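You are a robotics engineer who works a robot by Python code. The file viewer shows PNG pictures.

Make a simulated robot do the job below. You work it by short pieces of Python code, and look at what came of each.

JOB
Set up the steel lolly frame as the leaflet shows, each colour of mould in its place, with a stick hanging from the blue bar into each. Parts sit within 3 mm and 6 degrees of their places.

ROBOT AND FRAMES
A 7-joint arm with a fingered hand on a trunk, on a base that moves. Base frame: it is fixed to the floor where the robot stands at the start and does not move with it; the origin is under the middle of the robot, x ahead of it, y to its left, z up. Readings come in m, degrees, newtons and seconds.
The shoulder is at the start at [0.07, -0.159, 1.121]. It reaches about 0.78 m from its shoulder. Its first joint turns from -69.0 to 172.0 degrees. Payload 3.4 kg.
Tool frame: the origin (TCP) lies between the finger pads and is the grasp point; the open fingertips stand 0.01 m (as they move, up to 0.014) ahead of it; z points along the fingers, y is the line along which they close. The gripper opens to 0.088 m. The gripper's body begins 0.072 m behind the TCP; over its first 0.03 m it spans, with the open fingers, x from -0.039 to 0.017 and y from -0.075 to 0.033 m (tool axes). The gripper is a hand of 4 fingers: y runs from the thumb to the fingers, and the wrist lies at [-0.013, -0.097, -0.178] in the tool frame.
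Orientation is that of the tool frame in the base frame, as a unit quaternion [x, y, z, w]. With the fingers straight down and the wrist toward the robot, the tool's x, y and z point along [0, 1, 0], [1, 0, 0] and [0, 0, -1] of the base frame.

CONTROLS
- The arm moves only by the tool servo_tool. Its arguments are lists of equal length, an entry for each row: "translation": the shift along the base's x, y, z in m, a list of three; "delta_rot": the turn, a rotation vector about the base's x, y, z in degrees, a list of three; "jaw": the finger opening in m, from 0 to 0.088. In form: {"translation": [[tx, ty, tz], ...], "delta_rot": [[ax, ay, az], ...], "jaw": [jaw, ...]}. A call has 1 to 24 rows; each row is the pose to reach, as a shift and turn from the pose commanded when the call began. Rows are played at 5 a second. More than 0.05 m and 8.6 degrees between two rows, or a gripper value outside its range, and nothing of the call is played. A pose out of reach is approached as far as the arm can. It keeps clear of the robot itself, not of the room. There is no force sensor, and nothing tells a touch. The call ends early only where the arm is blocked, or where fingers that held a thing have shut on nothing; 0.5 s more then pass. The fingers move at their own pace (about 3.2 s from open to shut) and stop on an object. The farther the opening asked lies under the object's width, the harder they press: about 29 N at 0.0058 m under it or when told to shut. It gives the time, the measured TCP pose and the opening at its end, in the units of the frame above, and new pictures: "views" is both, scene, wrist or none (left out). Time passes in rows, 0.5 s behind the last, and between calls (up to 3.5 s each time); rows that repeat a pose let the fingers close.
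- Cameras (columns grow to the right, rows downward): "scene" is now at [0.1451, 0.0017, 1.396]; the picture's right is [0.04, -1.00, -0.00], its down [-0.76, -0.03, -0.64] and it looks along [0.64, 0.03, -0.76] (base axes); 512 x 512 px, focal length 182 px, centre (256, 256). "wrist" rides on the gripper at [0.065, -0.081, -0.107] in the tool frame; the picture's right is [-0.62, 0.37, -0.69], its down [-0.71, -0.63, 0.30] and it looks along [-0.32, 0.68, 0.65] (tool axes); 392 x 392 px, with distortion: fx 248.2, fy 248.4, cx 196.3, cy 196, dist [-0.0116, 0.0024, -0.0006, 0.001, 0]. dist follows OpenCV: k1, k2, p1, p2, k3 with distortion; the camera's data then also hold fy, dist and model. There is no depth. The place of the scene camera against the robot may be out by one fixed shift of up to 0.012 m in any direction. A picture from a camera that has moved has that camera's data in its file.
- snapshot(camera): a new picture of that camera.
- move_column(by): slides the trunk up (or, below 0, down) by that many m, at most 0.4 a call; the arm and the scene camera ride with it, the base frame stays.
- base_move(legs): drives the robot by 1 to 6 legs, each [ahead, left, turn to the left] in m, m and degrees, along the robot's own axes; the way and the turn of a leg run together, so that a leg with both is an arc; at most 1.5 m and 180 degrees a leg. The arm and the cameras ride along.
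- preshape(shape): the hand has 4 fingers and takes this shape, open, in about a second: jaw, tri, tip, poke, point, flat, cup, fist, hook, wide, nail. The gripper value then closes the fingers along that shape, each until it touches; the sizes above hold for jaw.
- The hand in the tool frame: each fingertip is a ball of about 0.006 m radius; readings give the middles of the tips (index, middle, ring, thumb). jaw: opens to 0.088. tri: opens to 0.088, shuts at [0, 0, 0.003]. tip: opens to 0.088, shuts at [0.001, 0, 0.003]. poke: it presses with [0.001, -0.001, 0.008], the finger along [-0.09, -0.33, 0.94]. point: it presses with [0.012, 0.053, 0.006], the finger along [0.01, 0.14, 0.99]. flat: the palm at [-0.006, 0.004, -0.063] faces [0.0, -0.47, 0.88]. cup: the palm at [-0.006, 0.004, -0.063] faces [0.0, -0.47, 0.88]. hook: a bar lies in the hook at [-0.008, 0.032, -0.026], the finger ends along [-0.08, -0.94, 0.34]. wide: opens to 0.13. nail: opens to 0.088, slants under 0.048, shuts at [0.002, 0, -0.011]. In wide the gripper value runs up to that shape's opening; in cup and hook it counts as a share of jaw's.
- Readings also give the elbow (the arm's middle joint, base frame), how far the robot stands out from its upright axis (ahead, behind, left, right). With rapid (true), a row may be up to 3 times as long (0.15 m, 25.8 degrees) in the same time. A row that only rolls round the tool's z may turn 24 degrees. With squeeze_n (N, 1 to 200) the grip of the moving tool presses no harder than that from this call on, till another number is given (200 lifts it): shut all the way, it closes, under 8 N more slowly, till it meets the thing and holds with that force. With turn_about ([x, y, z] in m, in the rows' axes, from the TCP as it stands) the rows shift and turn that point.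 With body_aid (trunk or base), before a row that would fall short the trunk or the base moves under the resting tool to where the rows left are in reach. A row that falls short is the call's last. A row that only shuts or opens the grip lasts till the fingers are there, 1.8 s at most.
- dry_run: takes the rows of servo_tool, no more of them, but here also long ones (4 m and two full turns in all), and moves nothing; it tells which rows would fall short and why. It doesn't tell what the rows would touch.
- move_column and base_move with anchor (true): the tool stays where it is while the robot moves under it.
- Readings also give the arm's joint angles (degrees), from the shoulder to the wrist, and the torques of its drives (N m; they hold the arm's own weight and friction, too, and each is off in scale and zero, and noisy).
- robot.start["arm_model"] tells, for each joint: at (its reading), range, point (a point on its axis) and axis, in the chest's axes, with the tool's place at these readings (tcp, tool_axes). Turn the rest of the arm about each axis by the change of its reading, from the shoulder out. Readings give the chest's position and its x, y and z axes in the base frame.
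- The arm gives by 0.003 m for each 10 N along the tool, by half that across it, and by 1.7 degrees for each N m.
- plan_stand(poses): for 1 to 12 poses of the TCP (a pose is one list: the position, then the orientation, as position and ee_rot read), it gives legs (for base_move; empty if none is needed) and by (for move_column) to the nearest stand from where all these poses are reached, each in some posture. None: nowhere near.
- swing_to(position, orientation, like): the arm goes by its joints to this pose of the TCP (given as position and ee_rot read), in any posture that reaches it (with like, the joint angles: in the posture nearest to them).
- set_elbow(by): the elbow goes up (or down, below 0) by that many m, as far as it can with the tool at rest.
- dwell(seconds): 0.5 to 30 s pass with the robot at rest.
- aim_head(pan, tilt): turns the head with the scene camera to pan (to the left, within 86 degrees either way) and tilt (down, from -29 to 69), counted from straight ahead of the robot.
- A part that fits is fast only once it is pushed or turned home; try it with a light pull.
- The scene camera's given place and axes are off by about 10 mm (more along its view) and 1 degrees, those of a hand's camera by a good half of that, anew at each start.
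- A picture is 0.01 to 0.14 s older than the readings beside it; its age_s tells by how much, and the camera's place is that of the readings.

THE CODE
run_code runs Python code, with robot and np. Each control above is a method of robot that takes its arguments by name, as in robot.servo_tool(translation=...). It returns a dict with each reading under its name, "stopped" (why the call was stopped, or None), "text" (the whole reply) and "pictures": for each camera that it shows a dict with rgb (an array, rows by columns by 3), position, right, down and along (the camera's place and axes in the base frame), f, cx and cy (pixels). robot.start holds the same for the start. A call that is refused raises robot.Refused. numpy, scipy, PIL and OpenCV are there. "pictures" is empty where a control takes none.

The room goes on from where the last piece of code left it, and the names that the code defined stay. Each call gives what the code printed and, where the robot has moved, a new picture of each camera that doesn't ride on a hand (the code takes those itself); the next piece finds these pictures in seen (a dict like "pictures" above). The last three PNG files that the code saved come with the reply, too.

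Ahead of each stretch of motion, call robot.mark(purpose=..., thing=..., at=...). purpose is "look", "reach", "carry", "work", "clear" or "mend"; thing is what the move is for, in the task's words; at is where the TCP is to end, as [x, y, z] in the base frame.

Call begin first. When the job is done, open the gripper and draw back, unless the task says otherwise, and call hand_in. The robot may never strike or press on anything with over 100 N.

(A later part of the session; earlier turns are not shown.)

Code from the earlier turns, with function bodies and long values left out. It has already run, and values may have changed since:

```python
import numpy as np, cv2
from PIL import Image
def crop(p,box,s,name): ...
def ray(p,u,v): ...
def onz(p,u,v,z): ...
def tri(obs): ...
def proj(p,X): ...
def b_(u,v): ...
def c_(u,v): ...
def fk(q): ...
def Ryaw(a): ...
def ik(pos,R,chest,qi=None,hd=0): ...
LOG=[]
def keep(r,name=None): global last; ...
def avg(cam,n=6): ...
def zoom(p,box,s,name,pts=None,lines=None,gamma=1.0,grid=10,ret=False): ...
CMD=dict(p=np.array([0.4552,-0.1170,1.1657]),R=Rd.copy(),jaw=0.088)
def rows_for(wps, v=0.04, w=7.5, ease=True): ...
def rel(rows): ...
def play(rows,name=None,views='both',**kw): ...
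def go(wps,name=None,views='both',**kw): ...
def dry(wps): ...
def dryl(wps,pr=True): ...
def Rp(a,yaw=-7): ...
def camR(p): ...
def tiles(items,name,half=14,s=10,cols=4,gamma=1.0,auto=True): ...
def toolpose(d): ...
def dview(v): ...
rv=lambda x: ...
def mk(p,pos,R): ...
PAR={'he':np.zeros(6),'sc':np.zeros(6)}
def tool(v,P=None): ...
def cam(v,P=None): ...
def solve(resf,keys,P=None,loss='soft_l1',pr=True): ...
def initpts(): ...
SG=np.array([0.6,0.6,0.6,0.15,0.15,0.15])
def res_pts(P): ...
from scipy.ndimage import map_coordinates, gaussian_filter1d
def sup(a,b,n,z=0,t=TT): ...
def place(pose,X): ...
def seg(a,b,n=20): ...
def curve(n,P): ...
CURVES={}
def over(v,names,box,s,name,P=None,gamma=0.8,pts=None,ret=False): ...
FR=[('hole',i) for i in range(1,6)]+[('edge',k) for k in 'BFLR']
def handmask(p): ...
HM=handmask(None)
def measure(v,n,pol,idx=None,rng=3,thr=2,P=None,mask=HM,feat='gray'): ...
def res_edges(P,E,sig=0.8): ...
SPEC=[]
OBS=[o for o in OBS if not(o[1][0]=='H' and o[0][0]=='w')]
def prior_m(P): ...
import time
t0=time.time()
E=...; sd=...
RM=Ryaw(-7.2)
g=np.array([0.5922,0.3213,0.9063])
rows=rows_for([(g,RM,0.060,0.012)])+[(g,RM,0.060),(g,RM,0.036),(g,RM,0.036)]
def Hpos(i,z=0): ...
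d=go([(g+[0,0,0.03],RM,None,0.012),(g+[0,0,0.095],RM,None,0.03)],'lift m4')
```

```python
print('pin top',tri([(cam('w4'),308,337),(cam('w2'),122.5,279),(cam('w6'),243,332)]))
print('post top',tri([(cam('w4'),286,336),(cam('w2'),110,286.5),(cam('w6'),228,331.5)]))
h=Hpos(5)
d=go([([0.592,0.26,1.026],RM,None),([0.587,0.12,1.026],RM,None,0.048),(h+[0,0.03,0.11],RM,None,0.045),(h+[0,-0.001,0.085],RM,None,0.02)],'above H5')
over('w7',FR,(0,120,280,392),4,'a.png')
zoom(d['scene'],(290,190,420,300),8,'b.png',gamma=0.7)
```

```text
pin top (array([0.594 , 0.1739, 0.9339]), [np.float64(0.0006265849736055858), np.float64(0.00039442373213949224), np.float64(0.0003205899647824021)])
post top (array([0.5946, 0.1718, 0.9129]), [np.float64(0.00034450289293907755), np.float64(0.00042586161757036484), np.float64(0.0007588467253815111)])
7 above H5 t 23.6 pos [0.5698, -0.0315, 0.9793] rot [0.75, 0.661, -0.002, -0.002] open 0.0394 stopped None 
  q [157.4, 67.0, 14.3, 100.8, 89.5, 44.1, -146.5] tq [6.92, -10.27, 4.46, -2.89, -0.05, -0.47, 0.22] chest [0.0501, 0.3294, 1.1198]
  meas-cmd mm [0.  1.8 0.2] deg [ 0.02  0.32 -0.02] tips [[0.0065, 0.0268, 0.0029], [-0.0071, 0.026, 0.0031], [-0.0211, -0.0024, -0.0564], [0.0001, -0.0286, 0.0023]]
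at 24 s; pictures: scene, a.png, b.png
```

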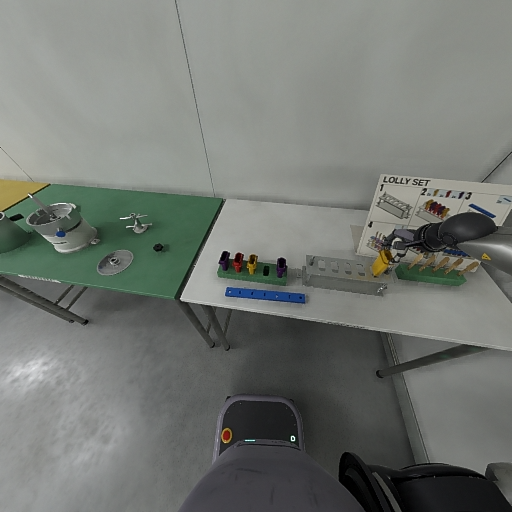

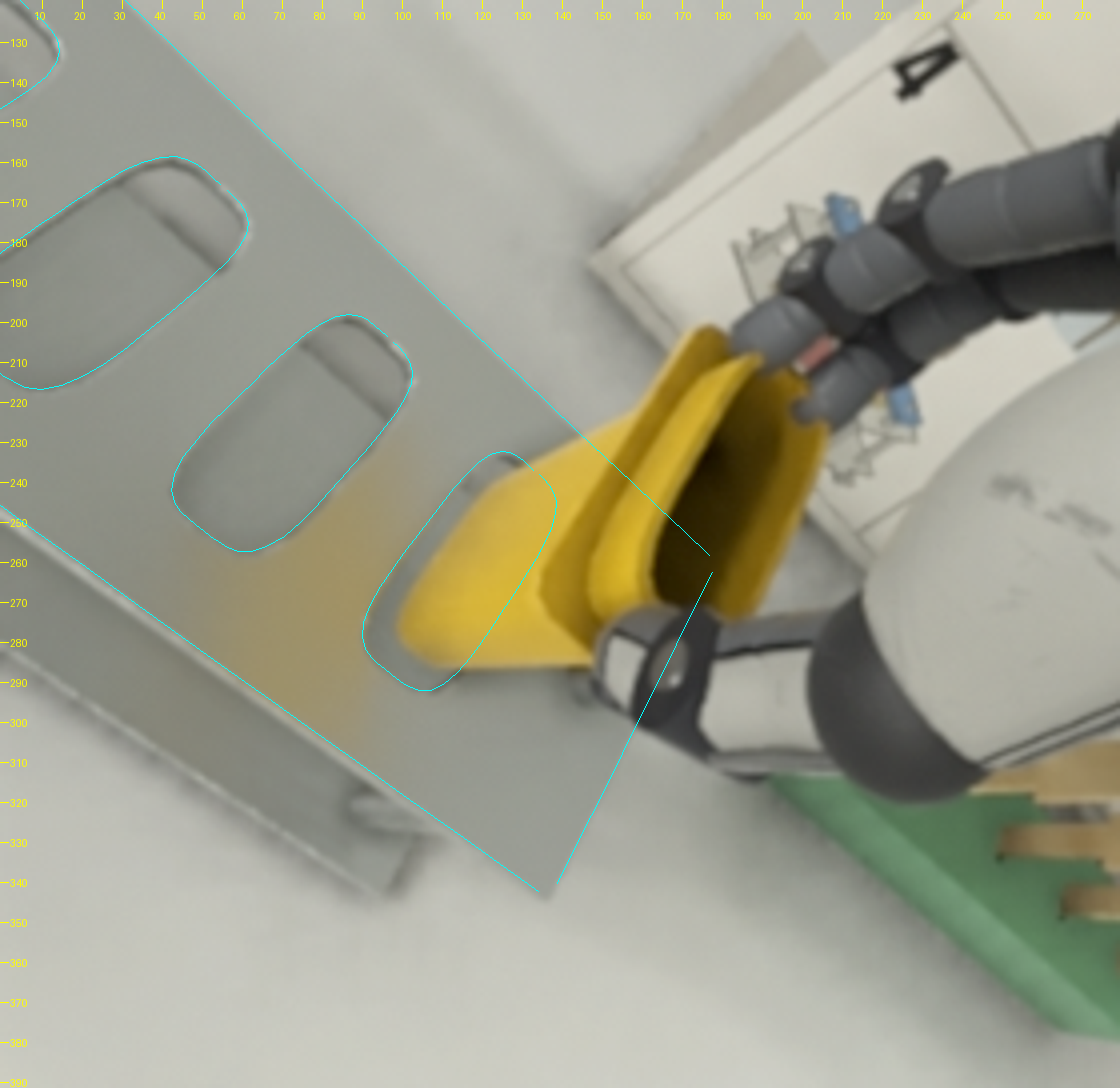

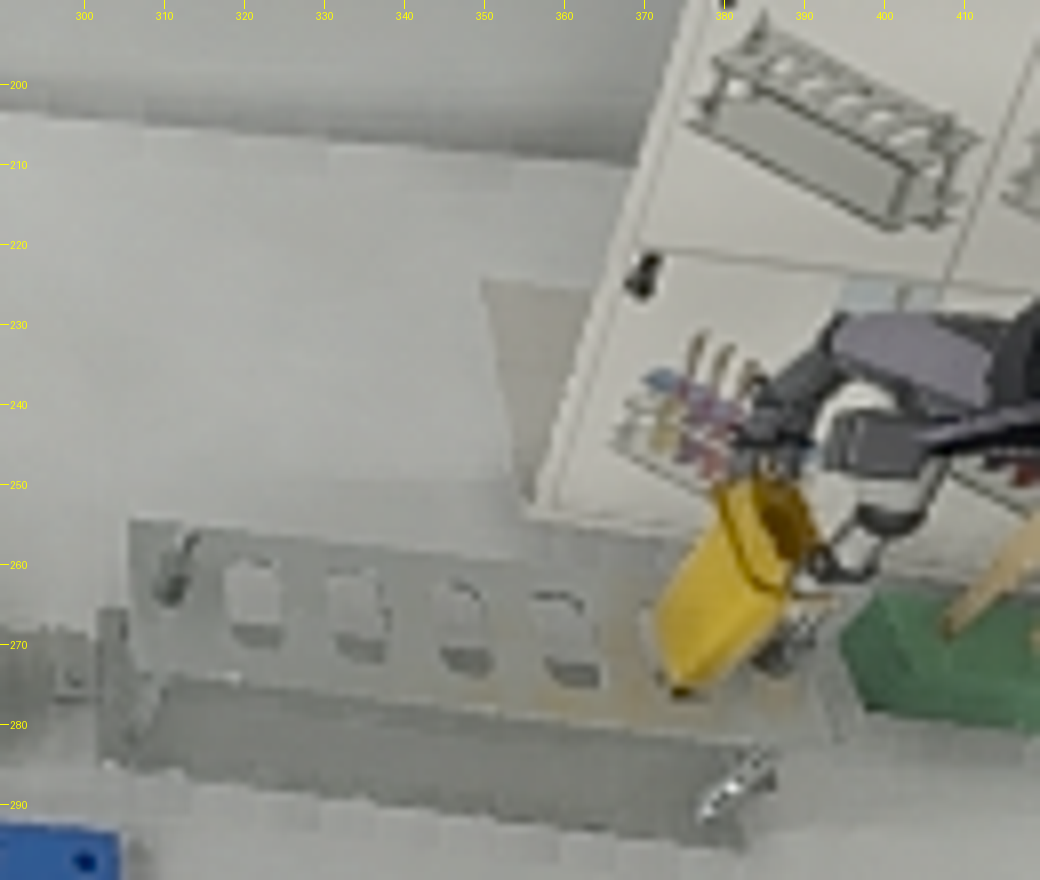

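```python
PAR['fl']=np.array([29.,14.8,10.]);PAR['bot']=np.array([19.5,7.5,73.])
def rrect(a,b,r,z,nl=8,ns=4):
    o=[];
    arc=lambda cx,cy,t0:[[cx+r*np.cos(t),cy+r*np.sin(t),z] for t in np.radians(t0+np.array([15,45,75]))]
    o+=list(seg([a,-b+r,z],[a,b-r,z],ns))+arc(a-r,b-r,0)+list(seg([a-r,b,z],[-a+r,b,z],nl))+arc(-a+r,b-r,90)+list(seg([-a,b-r,z],[-a,-b+r,z],ns))+arc(-a+r,-b+r,180)+list(seg([-a+r,-b,z],[a-r,-b,z],nl))+arc(a-r,-b+r,270)
    return np.array(o)
CURVES['flg']=lambda n,P:place(P[n[1]],rrect(P['fl'][0],P['fl'][1],3,-P['fl'][2]))
CURVES['bot']=lambda n,P:place(P[n[1]],sup(P['bot'][0],P['bot'][1],3.7,-P['bot'][2]))
def refine_view(v,spec,keys=(),extra=None,pr=True,its=2):
    PAR.setdefault('d'+v,np.zeros(6))
    for it in range(its):
        E=[measure(v,n,pol,**kw) for n,pol,kw in spec]
        sd=solve(lambda P:np.r_[res_edges(P,E),P['d'+v]/SG,extra(P) if extra else []],['d'+v]+list(keys),pr=pr and it==its-1)
    if pr:
        print([len(e[2]) for e in E])
        for k in sd: print(k,PAR[k].round(2),sd[k].round(2))
    return E
fs=[(('edge','B'),1,dict(idx=range(6,30)))]+[(('hole',i),1,dict(idx=range(15,35),rng=2,thr=1.2)) for i in(3,4)]+[(('edge','R'),1,dict(idx=range(0,4)))]
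refine_view('w7',fs)
tp=tool('w7')[0]*1000
PAR['G']=np.r_[tp+[-0.8,0,0],-7.2,0,0]
refine_view('w7',fs+[(('rim','G'),1,dict(feat='max',thr=3,idx=range(8,41)))],['G'],lambda P:np.r_[(P['G'][2]-tp[2])/0.3,P['G'][4:]/0.7])
print(PAR['G'][:3]-tp,PAR['G'][:3]-h*1000)
over('w7',[('rim','G'),('flg','G'),('bot','G'),('hole',5)],(80,180,230,310),8,'a.png')
refine_view('w5',[(('rim','M3'),1,dict(feat='max',thr=3)),(('rim','M2'),1,dict(feat='max',thr=3))])
over('w5',[('rim','M3'),('flg','M3'),('rim','M2'),('flg','M2')],(0,50,200,260),5,'b.png')
```

```text
rms 0.34551153516214683
[15, 8, 20, 1]
dw7 [ 0.29  0.38 -0.08  0.02 -0.02 -0.01] [0.27 0.24 0.43 0.13 0.14 0.13]
rms 0.6009516203618156
[15, 7, 20, 1, 26]
dw7 [ 0.32  0.33 -0.23  0.04 -0.02 -0.01] [0.27 0.23 0.42 0.14 0.14 0.13]
G [569.77 -32.03 979.2   -8.22  -0.46  -0.07] [0.43 0.38 0.3  0.95 0.68 0.69]
[-0.4325 -0.217   0.0703] [ 0.0133  0.2525 85.0885]
rms 0.517103217549433
[48, 39]
dw5 [ 0.27 -0.43 -0.05 -0.09  0.06  0.1 ] [0.2  0.06 0.26 0.13 0.14 0.11]
at 24 s; pictures: a.png, b.png
```

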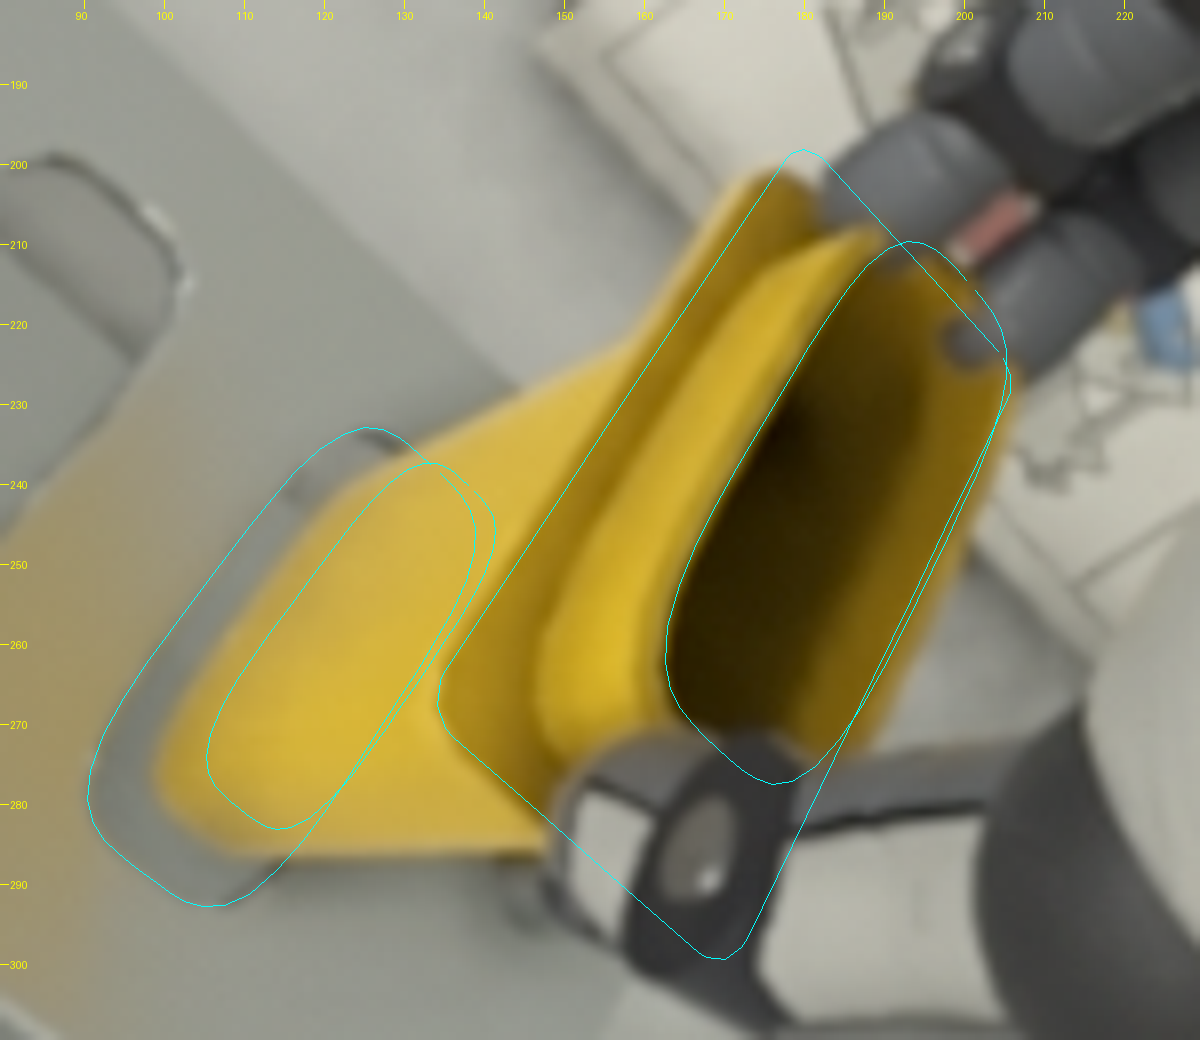

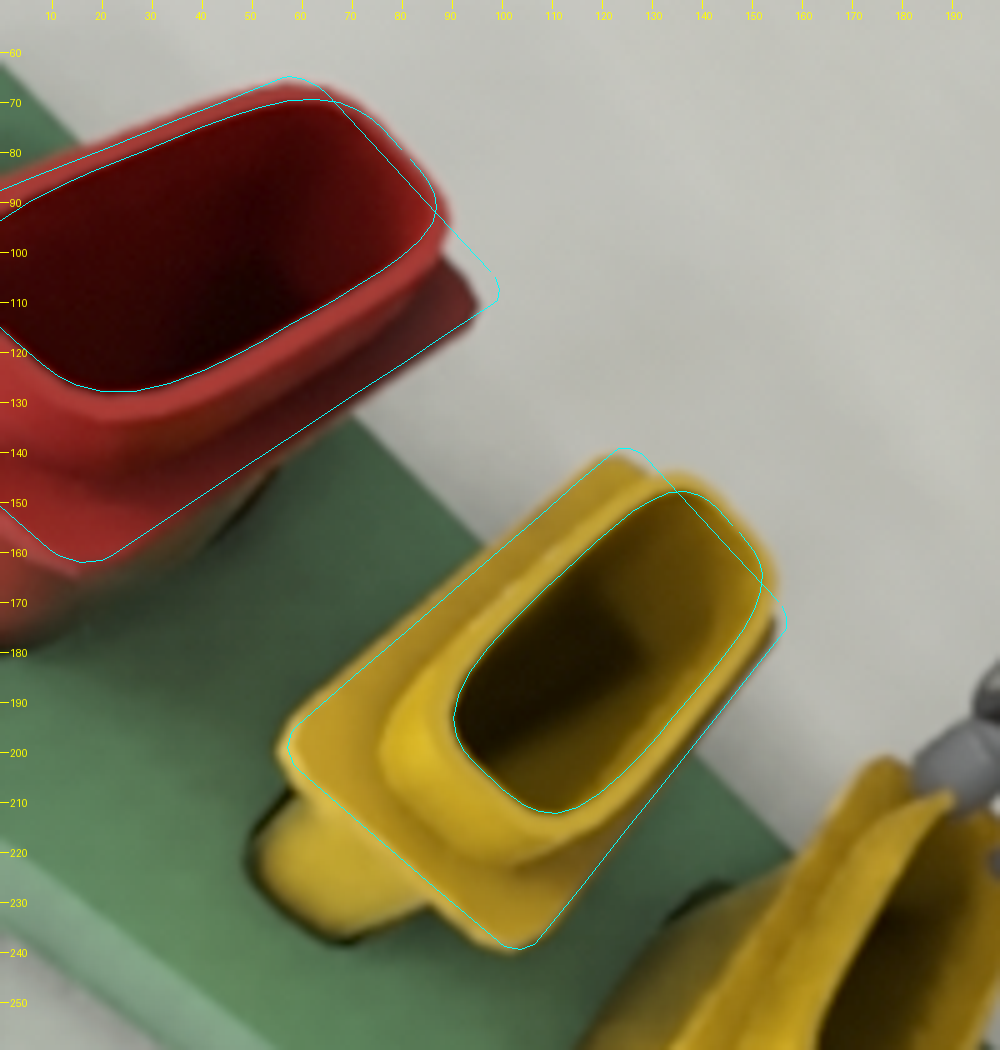

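```python
p0=CMD['p'].copy()
d=go([([p0[0],p0[1],0.962],RM,None,0.01),([p0[0],p0[1],0.915],RM,None,0.016),([p0[0],p0[1],0.9068],RM,None,0.005)],'seat H5')
refine_view('w8',[(('edge','B'),1,dict(idx=range(8,30)))]+[(('hole',i),1,dict(idx=range(15,35),rng=2,thr=1.2)) for i in(3,4)])
print(tool('w8')[0])
over('w8',FR,(40,120,260,340),5,'a.png')
```

```text
8 seat H5 t 25.8 pos [0.5687, -0.0307, 0.9093] rot [0.75, 0.661, -0.002, -0.002] open 0.04 stopped None 
  q [146.6, 66.5, 13.0, 101.0, 80.1, 33.7, -138.0] tq [6.67, -8.82, 3.65, -2.27, 0.04, -0.19, 0.16] chest [0.0499, 0.3295, 1.1198]
  meas-cmd mm [-1.1  2.6  2.5] deg [ 0.02  0.32 -0.02] tips [[0.0068, 0.0252, 0.0027], [-0.0071, 0.026, 0.0031], [-0.0211, -0.0024, -0.0564], [0.0001, -0.0286, 0.0023]]
rms 0.3265640575121889
[14, 20, 8]
dw8 [ 0.69 -0.12  0.1   0.    0.05 -0.05] [0.25 0.1  0.33 0.13 0.14 0.13]
[ 0.5698 -0.0321  0.9084]
at 26 s; pictures: scene, a.png
```

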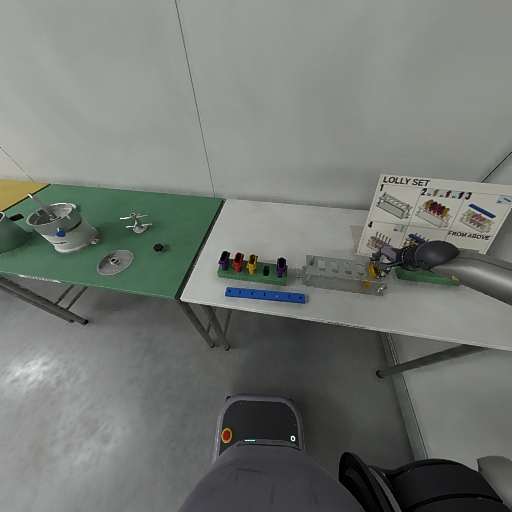

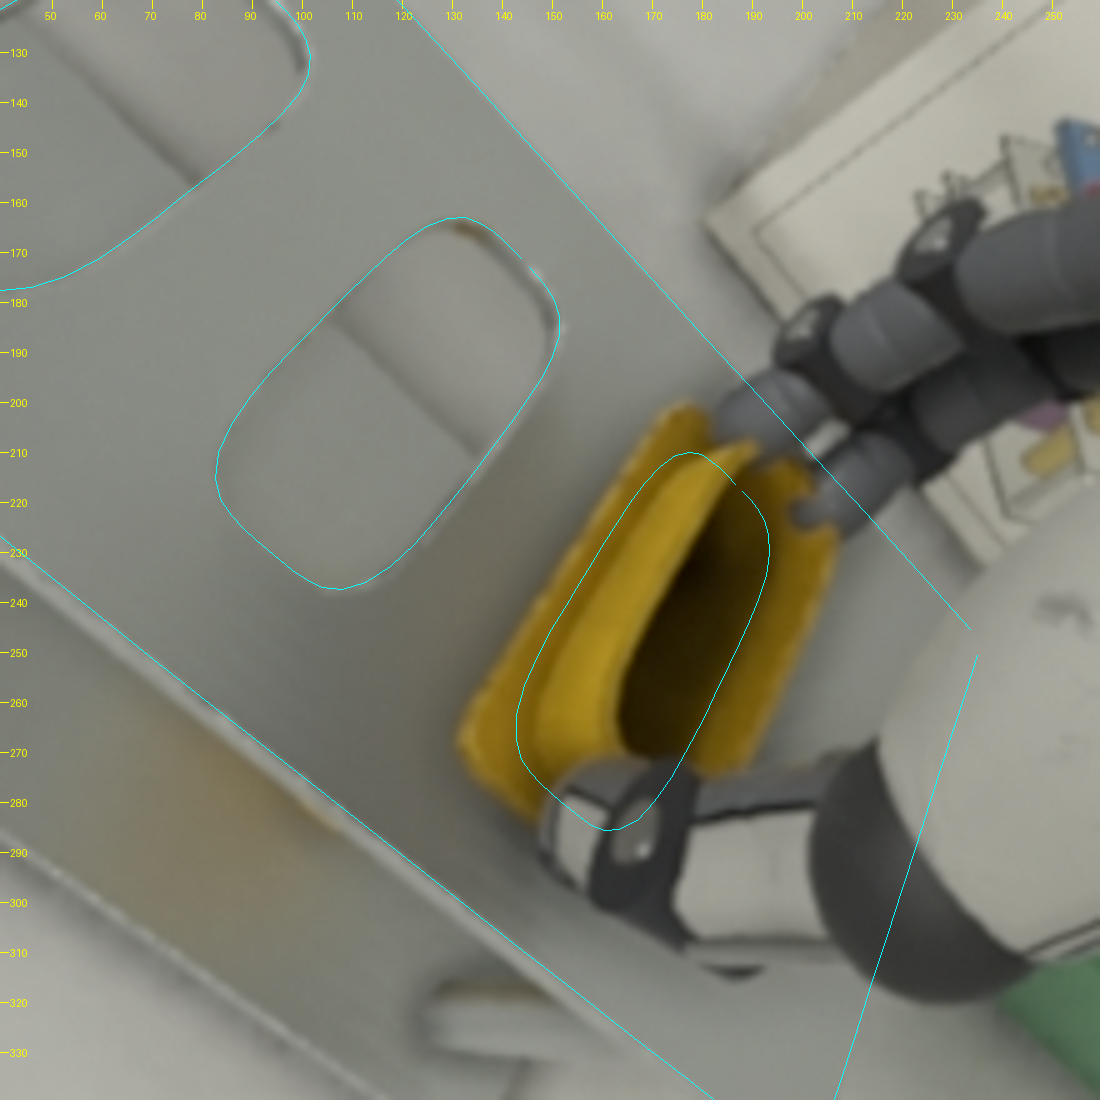

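```python
OFF=np.array([0.0008,0.0010,0.0007])
def Mpos(i): return PAR['M%d'%i][:3]/1000+[-0.0004,0.0002,0]
def release_and_next(i,thing,nxt,dz=-0.0006):
    p=CMD['p']+[0,0,dz]
    robot.mark(purpose='clear',thing=thing,at=list(p+[0,0,0.03]))
    rows=[(p,RM,CMD['jaw']),(p,RM,0.060),(p+[0,0,0.01],RM,0.060),(p+[0,0,0.03],RM,0.060)]
    d1=play(rows,'released')
    if i is None: return d1,None
    m=Mpos(i)-OFF
    robot.mark(purpose='reach',thing=nxt,at=list(m))
    wp=[(p+[0.003,0.025,0.058],RM,0.06,0.04),(m+[-0.004,-0.035,0.058],RM,0.06,0.048),(m+[0,0,0.025],RM,0.06,0.03)]
    r=robot.dry_run(**rel(rows_for(wp)));assert r['text'].startswith('every'),r['text']
    d2=go(wp,'pre m%d'%i)
    return d1,d2
def vn(d): return 'w%d'%[i for i,x in enumerate(LOG) if x is d][0]
d1,d2=release_and_next(5,'yellow mould','purple mould')
PAR['G']=np.r_[Hpos(5,13)*1000,-7.05,0,0]
over(vn(d1),FR+[('rim','G')],(40,120,260,340),5,'a.png')
v=vn(d2)
M5=PAR['M5'].copy()
refine_view(v,[(('rim','M3'),1,dict(feat='max',thr=3)),(('rim','M5'),1,dict(feat='max',thr=2))],['M5'],lambda P:np.r_[(P['M5'][:3]-M5[:3])/[0.7,0.7,0.2],P['M5'][4:]/0.7])
print(tool(v)[0]-CMD['p'])
over(v,[('rim','M3'),('rim','M5')],(0,100,260,340),4,'b.png',gamma=0.6)
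```

```text
9 released t 27.9 pos [0.5706, -0.0321, 0.9368] rot [0.75, 0.661, -0.002, -0.002] open 0.0604 stopped None 
  q [151.6, 66.9, 12.9, 101.1, 84.4, 37.7, -142.2] tq [7.74, -9.8, 4.35, -2.79, 0.04, -0.26, 0.1] chest [0.0502, 0.3294, 1.1198]
  meas-cmd mm [0.8 1.2 0.6] deg [ 0.02  0.32 -0.02] tips [[0.0082, 0.0364, 0.0035], [-0.0083, 0.0357, 0.0025], [-0.0208, -0.006, -0.0472], [0.0008, -0.0364, 0.0018]]
10 pre m5 t 30.4 pos [0.5856, 0.2721, 0.9321] rot [0.75, 0.661, -0.003, -0.002] open 0.0604 stopped None 
  q [131.1, 21.2, 37.6, 107.9, 75.4, 45.2, -82.9] tq [9.97, -1.57, 3.21, -3.43, -0.18, 0.03, 0.22] chest [0.05, 0.3301, 1.1197]
  meas-cmd mm [-0.6  1.9  0.7] deg [-0.06  0.41 -0.02] tips [[0.0082, 0.0364, 0.0035], [-0.0083, 0.0357, 0.0025], [-0.0208, -0.006, -0.0472], [0.0008, -0.0364, 0.0018]]
rms 0.9157360789197921
[34, 46]
dw10 [ 0.74  0.66 -0.66  0.15  0.01 -0.1 ] [0.42 0.15 0.47 0.16 0.15 0.14]
M5 [587.62 271.88 907.2   -6.83  -2.29  -0.96] [0.35 0.35 0.21 0.79 1.37 0.61]
[ 0.0006  0.0018 -0.0003]
at 30 s; pictures: scene, a.png, b.png
```

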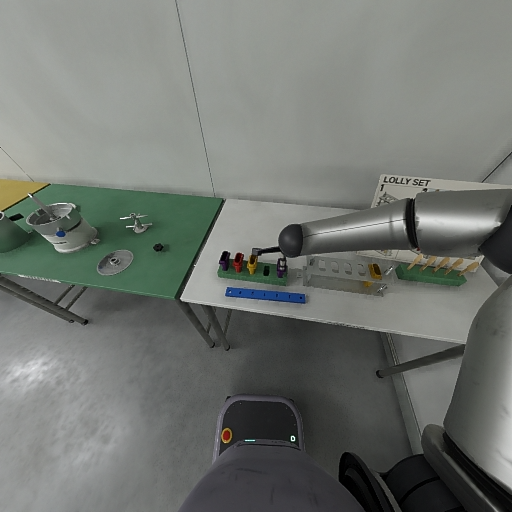

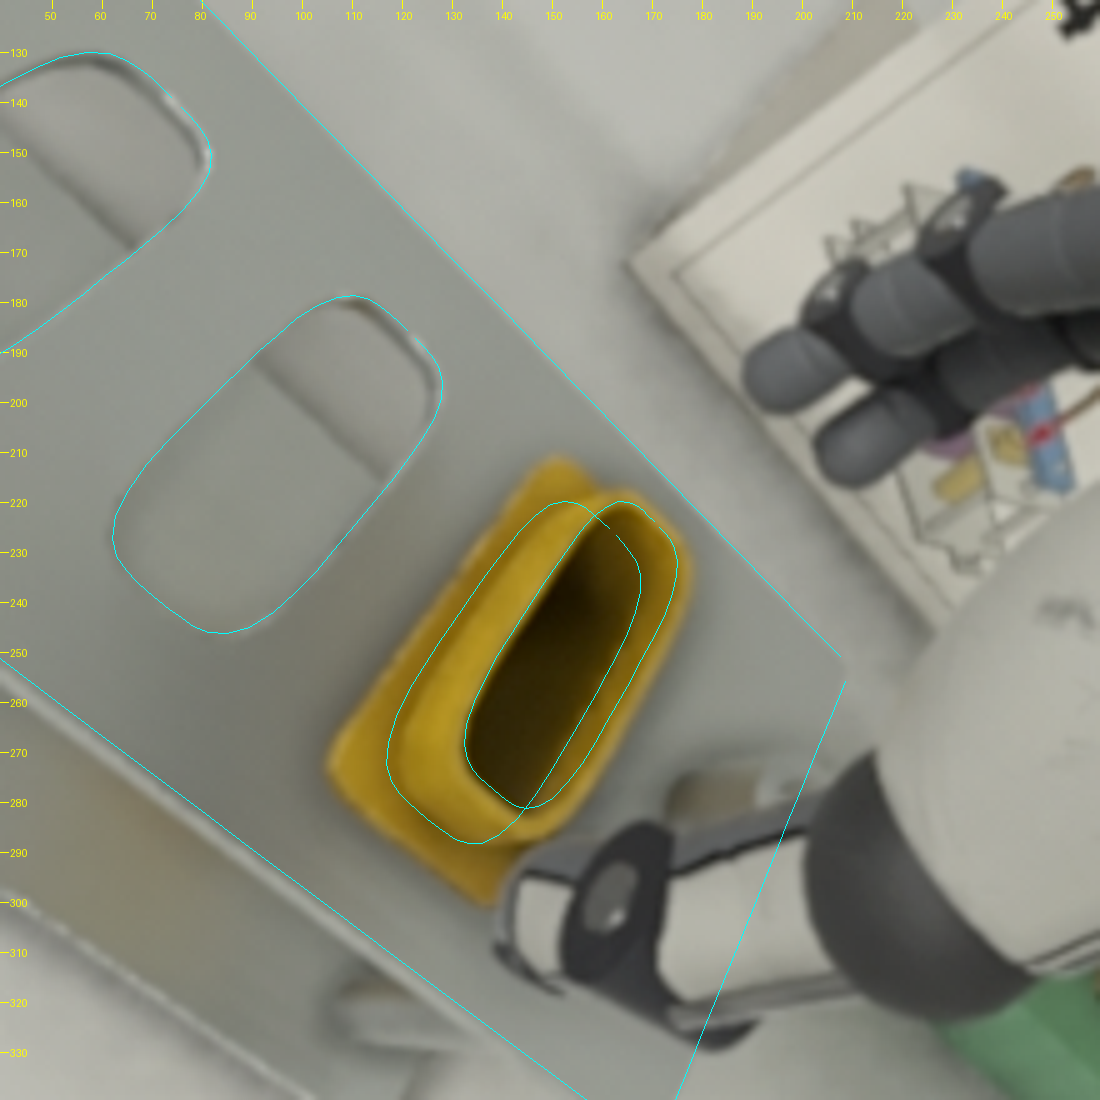

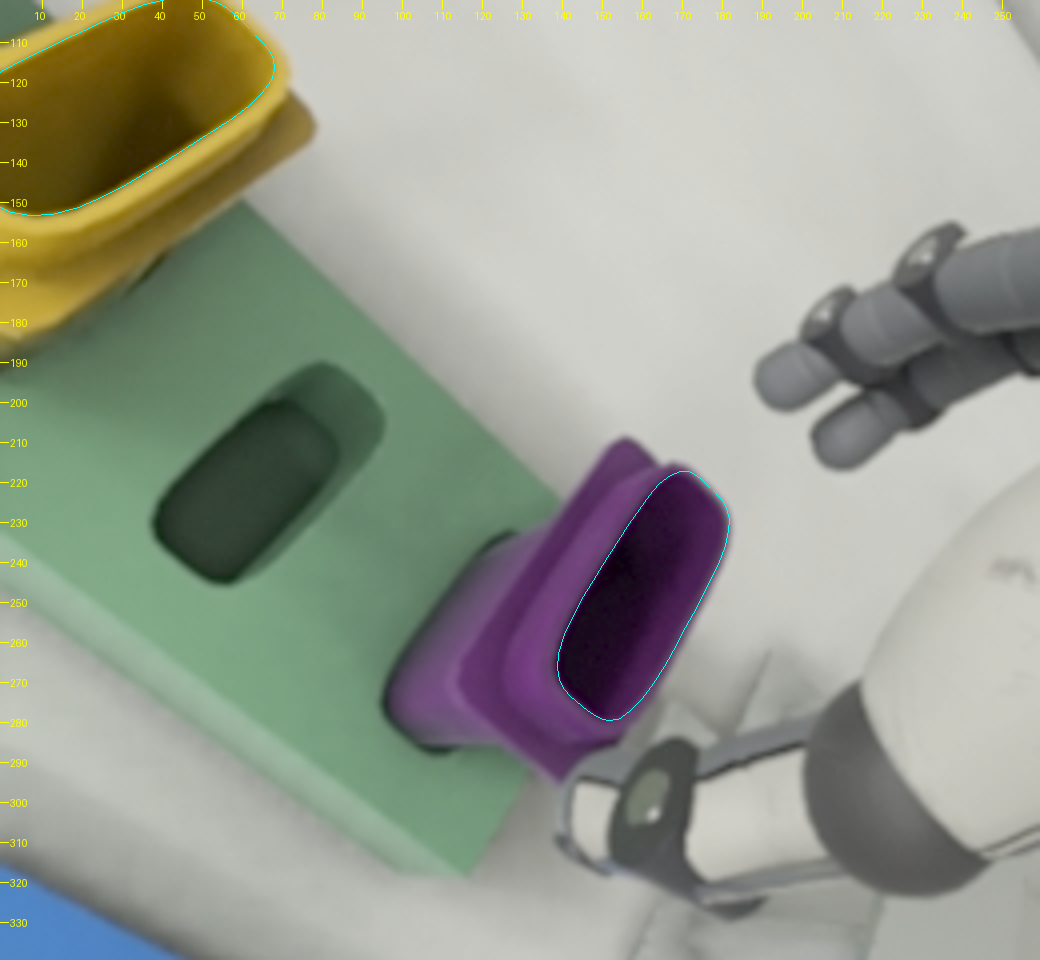

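```python
OFF=np.array([0.0006,0.0014,0.0007])
def pick_carry(g,hi,thing):
    robot.mark(purpose='reach',thing=thing,at=list(g))
    rows=rows_for([(g,RM,0.060,0.012)])+[(g,RM,0.060),(g,RM,0.036)]
    d1=play(rows,'grip',squeeze_n=10)
    assert 0.038<d1['r']['opening']<0.047
    h=Hpos(hi)
    robot.mark(purpose='carry',thing=thing,at=list(Hpos(hi,13)))
    wp=[(g+[0,0,0.03],RM,None,0.012),(g+[0,0,0.095],RM,None,0.035),(g+[-0.003,-0.04,0.125],RM,None,0.048)]
    if hi>1: wp+=[(np.array([h[0]+0.004,max(h[1]+0.03,0.125),1.03]),RM,None,0.048)]
    else: wp+=[(np.array([h[0]+0.001,h[1]+0.012,1.028]),RM,None,0.048)]
    wp+=[(h+[0,0.002,0.108],RM,None,0.045),(h+[-0.0002,-0.0012,0.087],RM,None,0.02)]
    r=robot.dry_run(**rel(rows_for(wp)));assert r['text'].startswith('every'),r['text']
    d2=go(wp,'above H%d'%hi)
    v=vn(d2)
    fs=[(('edge','B'),1,dict(idx=[i for i in range(30) if (i/29*267-133.5)>(3-hi)*42+15]))]+[(('hole',i),1,dict(idx=range(15,35),rng=2,thr=1.2)) for i in range(max(1,hi-2),hi)]
    if hi==1: fs+=[(('edge','L'),1,dict(idx=range(0,4)))]
    refine_view(v,fs);tp=tool(v)[0]*1000
    PAR['G']=np.r_[tp+[-0.4,-0.2,0],-7.2,0,0]
    print('tool-hole',tp-h*1000)
    over(v,FR+[('rim','G'),('bot','G')],(60,170,240,330),6,'a.png',gamma=0.65)
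    return d1,d2
PAR['bot']=np.array([20.5,8.,80.])
d1,d2=pick_carry(np.r_[CMD['p'][:2],0.9065],4,'purple mould')
```

```text
11 grip t 33.3 pos [0.5869, 0.2726, 0.9077] rot [0.75, 0.661, -0.003, -0.002] open 0.0403 stopped None 
  q [127.2, 20.9, 37.2, 107.3, 70.1, 44.8, -79.0] tq [10.56, -1.14, 3.07, -3.29, -0.13, 0.06, 0.16] chest [0.05, 0.3301, 1.1202]
  meas-cmd mm [0.7 2.4 1.2] deg [-0.06  0.41 -0.02] tips [[0.0084, 0.027, 0.0028], [-0.008, 0.0264, 0.0022], [-0.0211, -0.0059, -0.0512], [0.0002, -0.0264, 0.0025]]
12 above H4 t 37.2 pos [0.5748, 0.0093, 0.9836] rot [0.75, 0.661, -0.002, -0.001] open 0.0399 stopped None 
  q [151.8, 65.1, 21.9, 104.8, 84.5, 46.7, -137.2] tq [7.16, -8.8, 4.35, -2.69, -0.07, -0.43, 0.2] chest [0.0489, 0.3286, 1.1211]
  meas-cmd mm [0.1 1.  2.5] deg [-0.07  0.25 -0.02] tips [[0.0084, 0.027, 0.0028], [-0.0075, 0.0259, 0.0043], [-0.0218, -0.0044, -0.0555], [0.0001, -0.0271, 0.0024]]
rms 0.22340433526135967
[14, 7, 10]
dw12 [-0.03  0.15  0.07  0.02 -0.   -0.02] [0.32 0.25 0.5  0.14 0.14 0.13]
tool-hole [-0.2547 -0.5867 88.3678]
at 37 s; pictures: scene, a.png
```

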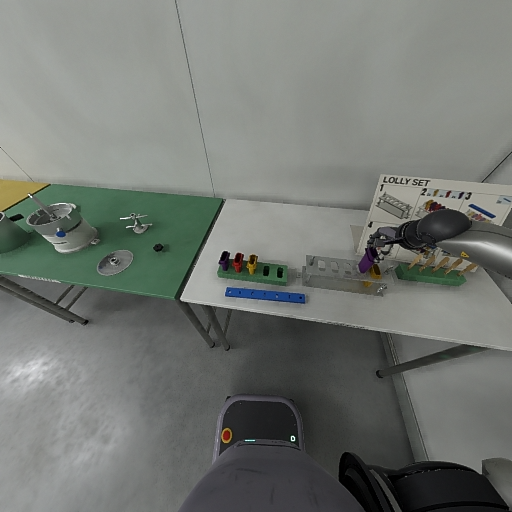

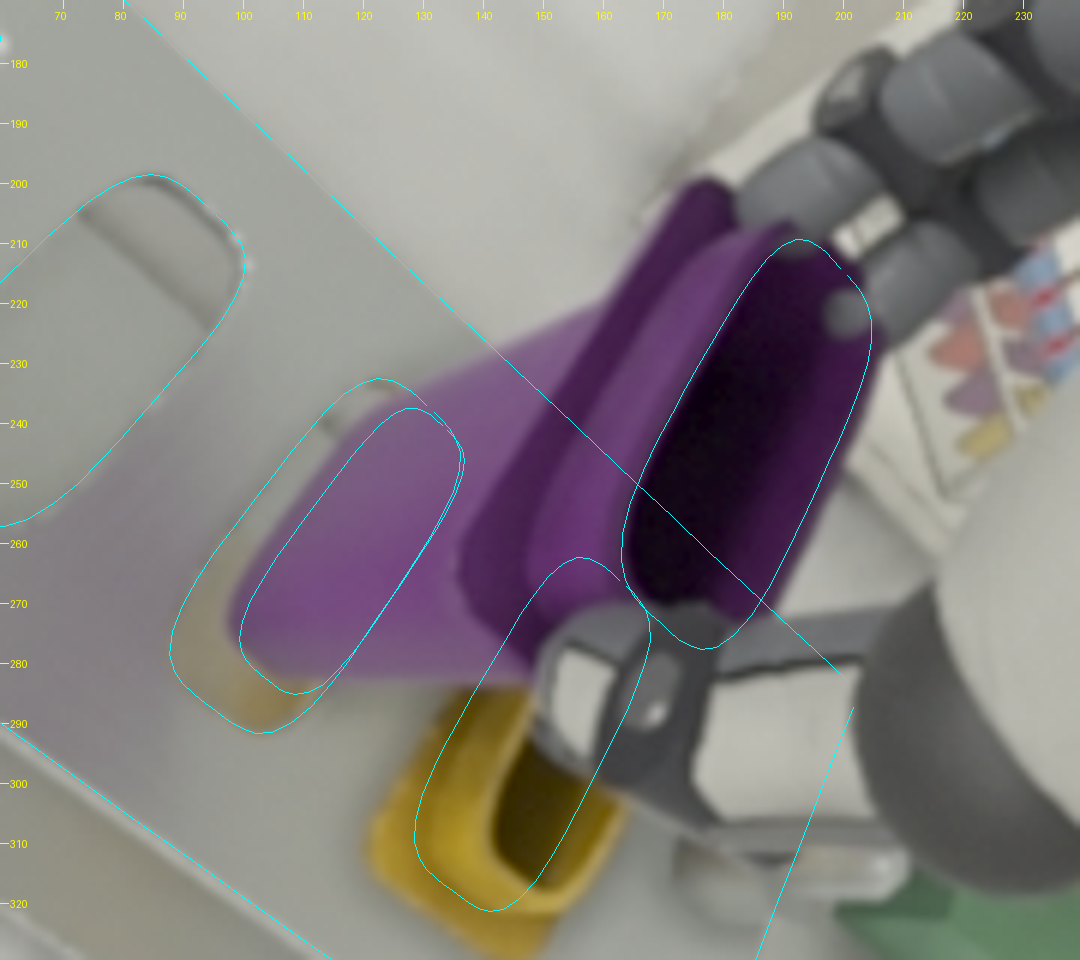

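```python
def seat(dxy=(0,0)):
    p0=CMD['p'][:2]+dxy
    d=go([([p0[0],p0[1],0.962],RM,None,0.01),([p0[0],p0[1],0.915],RM,None,0.016),([p0[0],p0[1],0.9068],RM,None,0.005)],'seat')
    e=d['pos']-CMD['p'];assert abs(e).max()<0.004 and not d['r']['stopped']
    return d
def show_after(d0,d1,d2,hi,mi):
    PAR['G']=np.r_[Hpos(hi,13)*1000,-7.05,0,0]
    a=over(vn(d0),FR,(80,170,240,330),4,None,gamma=0.65,ret=True);b=over(vn(d1),FR+[('rim','G')],(80,170,240,330),4,None,gamma=0.65,ret=True)
    o=Image.new('RGB',(1284,640));o.paste(a,(0,0));o.paste(b,(644,0));o.save('a.png')
    if d2 is not None:
        v=vn(d2);print('tool-mould',tool(v)[0]-Mpos(mi))
        over(v,[('rim','M%d'%i) for i in(1,2,3)],(0,100,260,360),4,'b.png',gamma=0.6)
d0=seat()
d1,d2=release_and_next(2,'purple mould','red mould')
show_after(d0,d1,d2,4,2)
```

```text
13 seat t 39.3 pos [0.5746, 0.0109, 0.9076] rot [0.75, 0.661, -0.002, -0.001] open 0.04 stopped None 
  q [141.0, 63.9, 19.9, 104.9, 73.1, 36.7, -126.8] tq [7.51, -7.15, 3.91, -1.81, 0.03, -0.44, 0.26] chest [0.0491, 0.3284, 1.1211]
  meas-cmd mm [-0.1  2.6  0.8] deg [-0.07  0.25 -0.02] tips [[0.0075, 0.0274, 0.0035], [-0.007, 0.0249, 0.0035], [-0.0218, -0.0044, -0.0555], [0.0011, -0.0286, 0.0031]]
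14 released t 41.4 pos [0.5724, 0.0108, 0.9362] rot [0.75, 0.661, -0.002, -0.002] open 0.0609 stopped None 
  q [146.1, 64.5, 19.7, 105.5, 77.9, 40.2, -131.1] tq [8.06, -8.05, 4.15, -2.67, 0.01, -0.2, 0.12] chest [0.0488, 0.3286, 1.1211]
  meas-cmd mm [-2.3  2.5  0. ] deg [ 0.02  0.32 -0.02] tips [[0.0069, 0.0359, 0.0029], [-0.0071, 0.0365, 0.0038], [-0.0206, -0.0065, -0.0473], [0.0002, -0.0366, 0.0029]]
15 pre m2 t 44.7 pos [0.6046, 0.4217, 0.9317] rot [0.75, 0.661, -0.003, -0.002] open 0.0609 stopped None 
  q [119.5, -0.9, 50.7, 84.3, 85.5, 54.9, -84.9] tq [11.67, 1.94, 2.98, -3.66, -0.19, 0.0, 0.23] chest [0.0487, 0.3287, 1.1225]
  meas-cmd mm [-0.2  2.1  0.4] deg [-0.06  0.41 -0.02] tips [[0.0069, 0.0359, 0.0029], [-0.0071, 0.0365, 0.0038], [-0.0206, -0.0065, -0.0473], [0.0002, -0.0366, 0.0029]]
tool-mould [-0.0002  0.0001  0.0245]
at 45 s; pictures: scene, a.png, b.png
```

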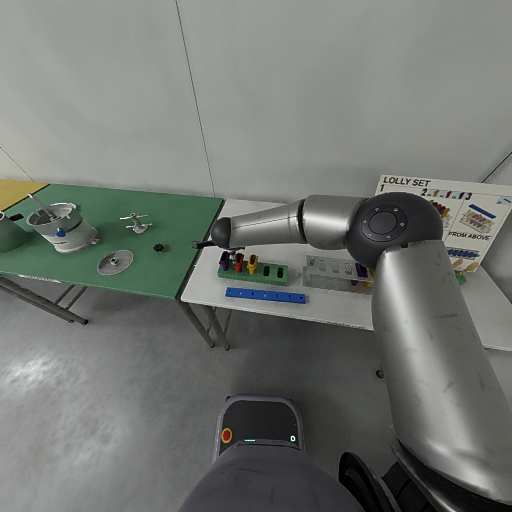

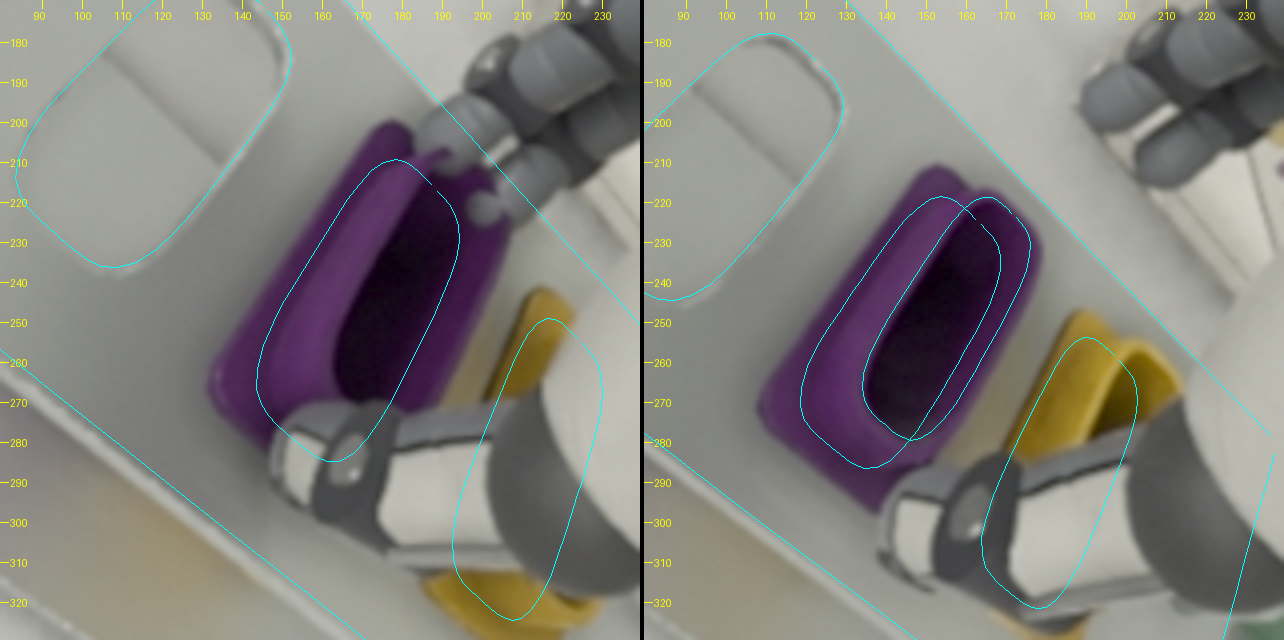

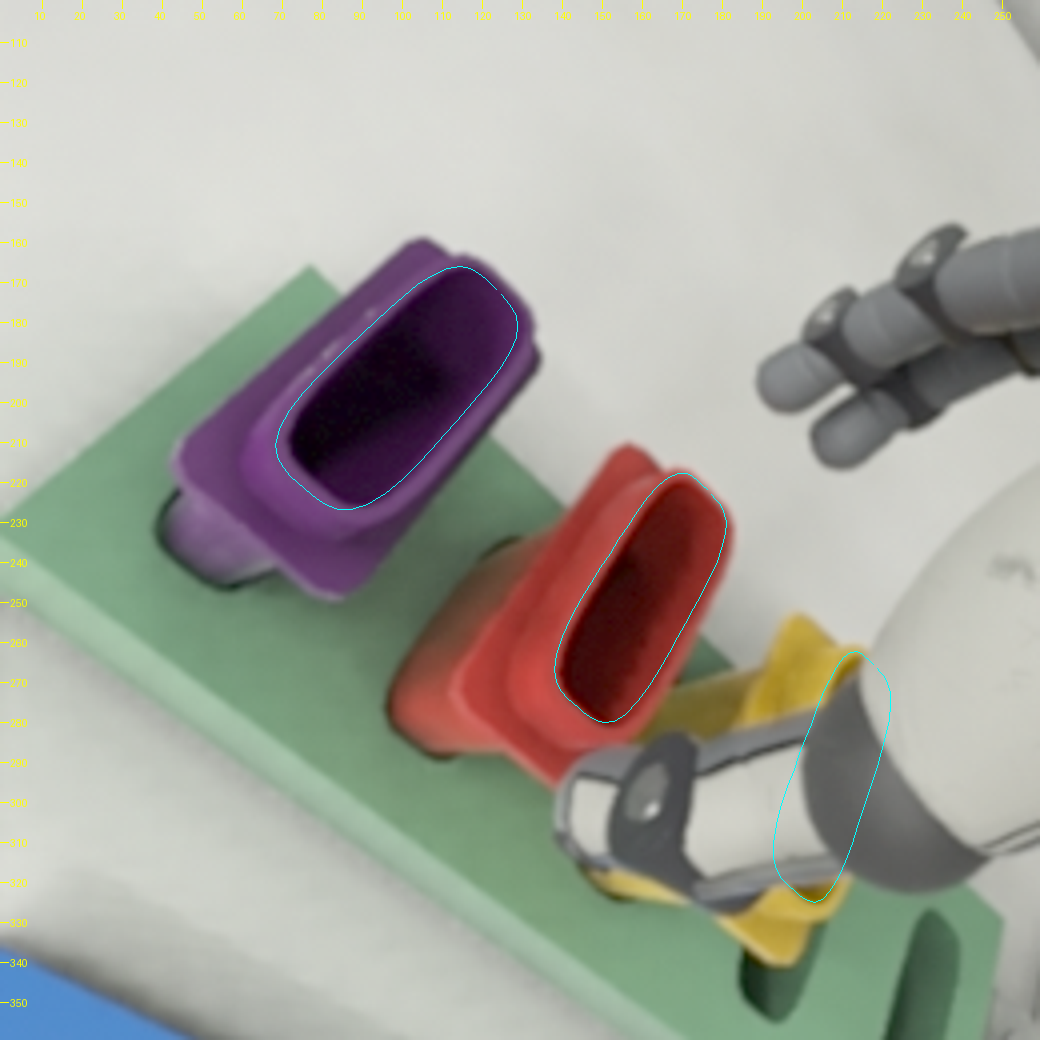

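```python
PAR['M1'][:3]=[611.6,470.0,907.0]
d1,d2=pick_carry(np.r_[CMD['p'][:2]+[0,-0.0006],0.9065],3,'red mould')
```

```text
16 grip t 47.3 pos [0.6047, 0.4214, 0.9077] rot [0.75, 0.661, -0.003, -0.002] open 0.0405 stopped None 
  q [117.2, -1.7, 48.7, 84.5, 82.7, 53.1, -81.8] tq [11.48, 1.24, 3.0, -3.87, -0.16, 0.06, 0.16] chest [0.0487, 0.3287, 1.1225]
  meas-cmd mm [-0.1  2.4  1.2] deg [-0.06  0.41 -0.02] tips [[0.0083, 0.0256, 0.0036], [-0.0076, 0.0273, 0.0029], [-0.0214, -0.0056, -0.0512], [-0.0003, -0.0272, 0.0031]]
17 above H3 t 52.1 pos [0.5807, 0.051, 0.98] rot [0.75, 0.661, -0.002, -0.001] open 0.0401 stopped None 
  q [142.5, 63.5, 32.8, 107.4, 79.1, 50.2, -128.6] tq [7.68, -7.69, 4.44, -2.5, -0.11, -0.4, 0.24] chest [0.0498, 0.3283, 1.121]
  meas-cmd mm [ 0.8  0.9 -1.1] deg [-0.07  0.25 -0.02] tips [[0.0083, 0.0256, 0.0036], [-0.0076, 0.0273, 0.0029], [-0.0213, -0.0036, -0.0547], [-0.0003, -0.0272, 0.0031]]
rms 0.27108850912469085
[13, 7, 18]
dw17 [-0.25 -0.25 -0.16 -0.03  0.04  0.  ] [0.29 0.24 0.48 0.14 0.14 0.13]
tool-hole [ 0.3195 -0.8682 86.2686]
at 52 s; pictures: scene, a.png
```

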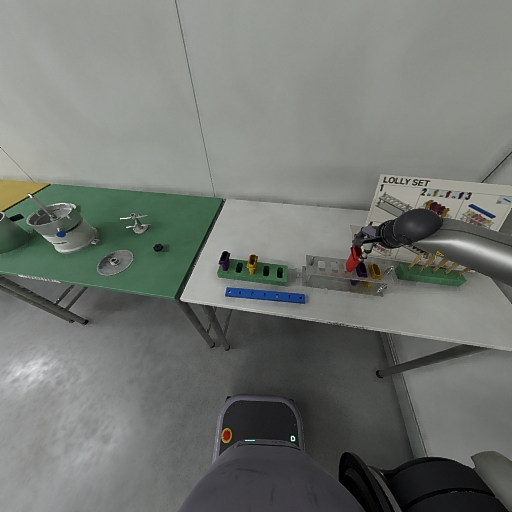

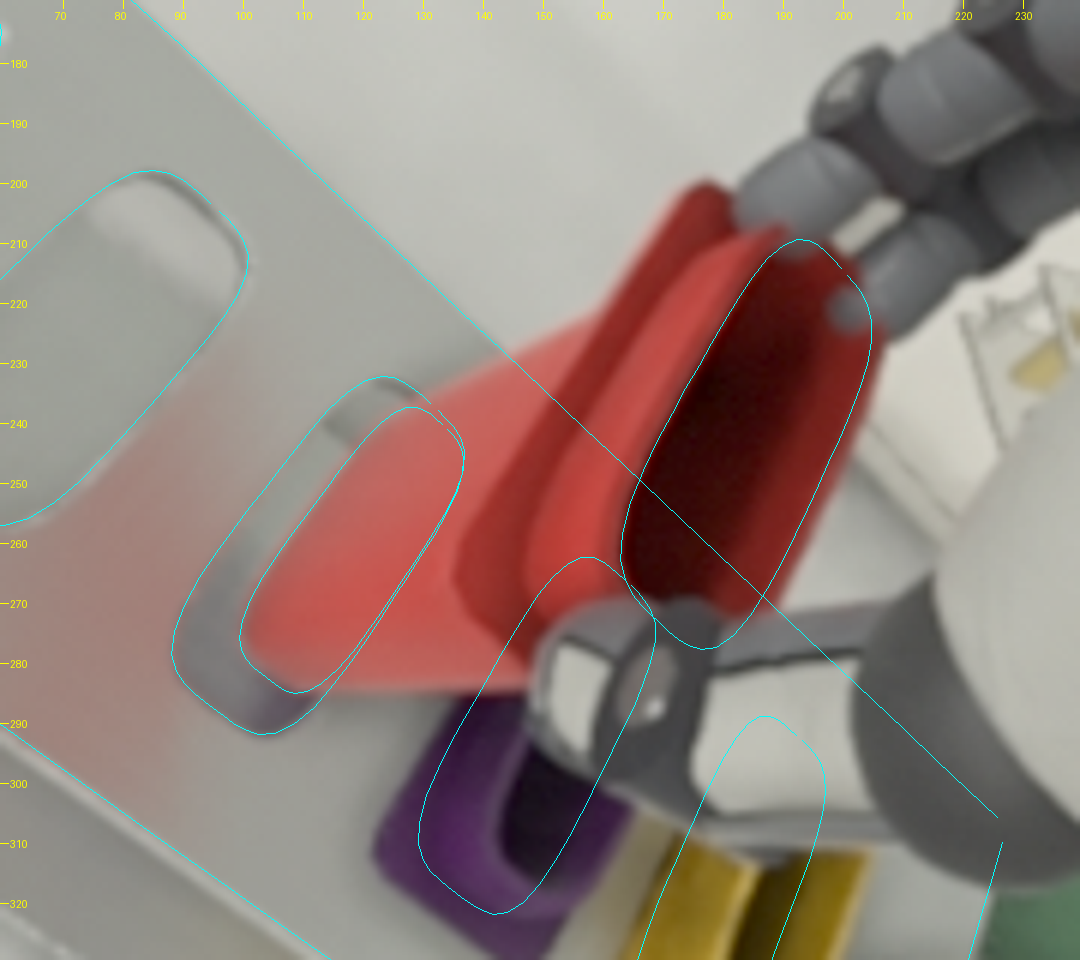

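```python
d0=seat((0,0.0005))
d1,d2=release_and_next(1,'red mould','purple mould')
show_after(d0,d1,d2,3,1)
```

```text
18 seat t 54.3 pos [0.5793, 0.0513, 0.908] rot [0.75, 0.661, -0.002, -0.002] open 0.0401 stopped None 
  q [132.2, 63.0, 31.5, 107.7, 67.3, 42.5, -118.8] tq [7.18, -6.64, 3.68, -2.16, 0.02, -0.35, 0.21] chest [0.0477, 0.3292, 1.1217]
  meas-cmd mm [-0.6  0.7  1.2] deg [ 0.02  0.32 -0.02] tips [[0.0072, 0.0259, 0.0036], [-0.0076, 0.0273, 0.0029], [-0.0213, -0.0036, -0.0547], [-0.0003, -0.0272, 0.0031]]
19 released t 56.4 pos [0.5781, 0.0512, 0.9348] rot [0.75, 0.661, -0.002, -0.001] open 0.0616 stopped None 
  q [136.7, 63.6, 31.7, 108.2, 71.8, 45.6, -122.8] tq [8.51, -6.47, 4.24, -2.55, 0.0, -0.17, 0.09] chest [0.0481, 0.3292, 1.1216]
  meas-cmd mm [-1.8  0.6 -1.4] deg [-0.07  0.25 -0.02] tips [[0.0072, 0.0356, 0.0032], [-0.0067, 0.0355, 0.002], [-0.0214, -0.0055, -0.047], [0.0005, -0.0371, 0.0027]]
20 pre m1 t 59.9 pos [0.6111, 0.4707, 0.9321] rot [0.75, 0.661, -0.003, -0.002] open 0.0616 stopped None 
  q [113.3, -7.4, 56.6, 72.7, 85.2, 60.6, -88.6] tq [11.85, 2.08, 3.12, -3.54, -0.16, -0.01, 0.23] chest [0.0502, 0.3299, 1.1187]
  meas-cmd mm [0.5 1.9 0.8] deg [-0.06  0.41 -0.02] tips [[0.0072, 0.0356, 0.0032], [-0.0067, 0.0355, 0.002], [-0.0214, -0.0055, -0.047], [0.0005, -0.0371, 0.0027]]
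tool-mould [-0.0005 -0.0001  0.0246]
at 60 s; pictures: scene, a.png, b.png
```

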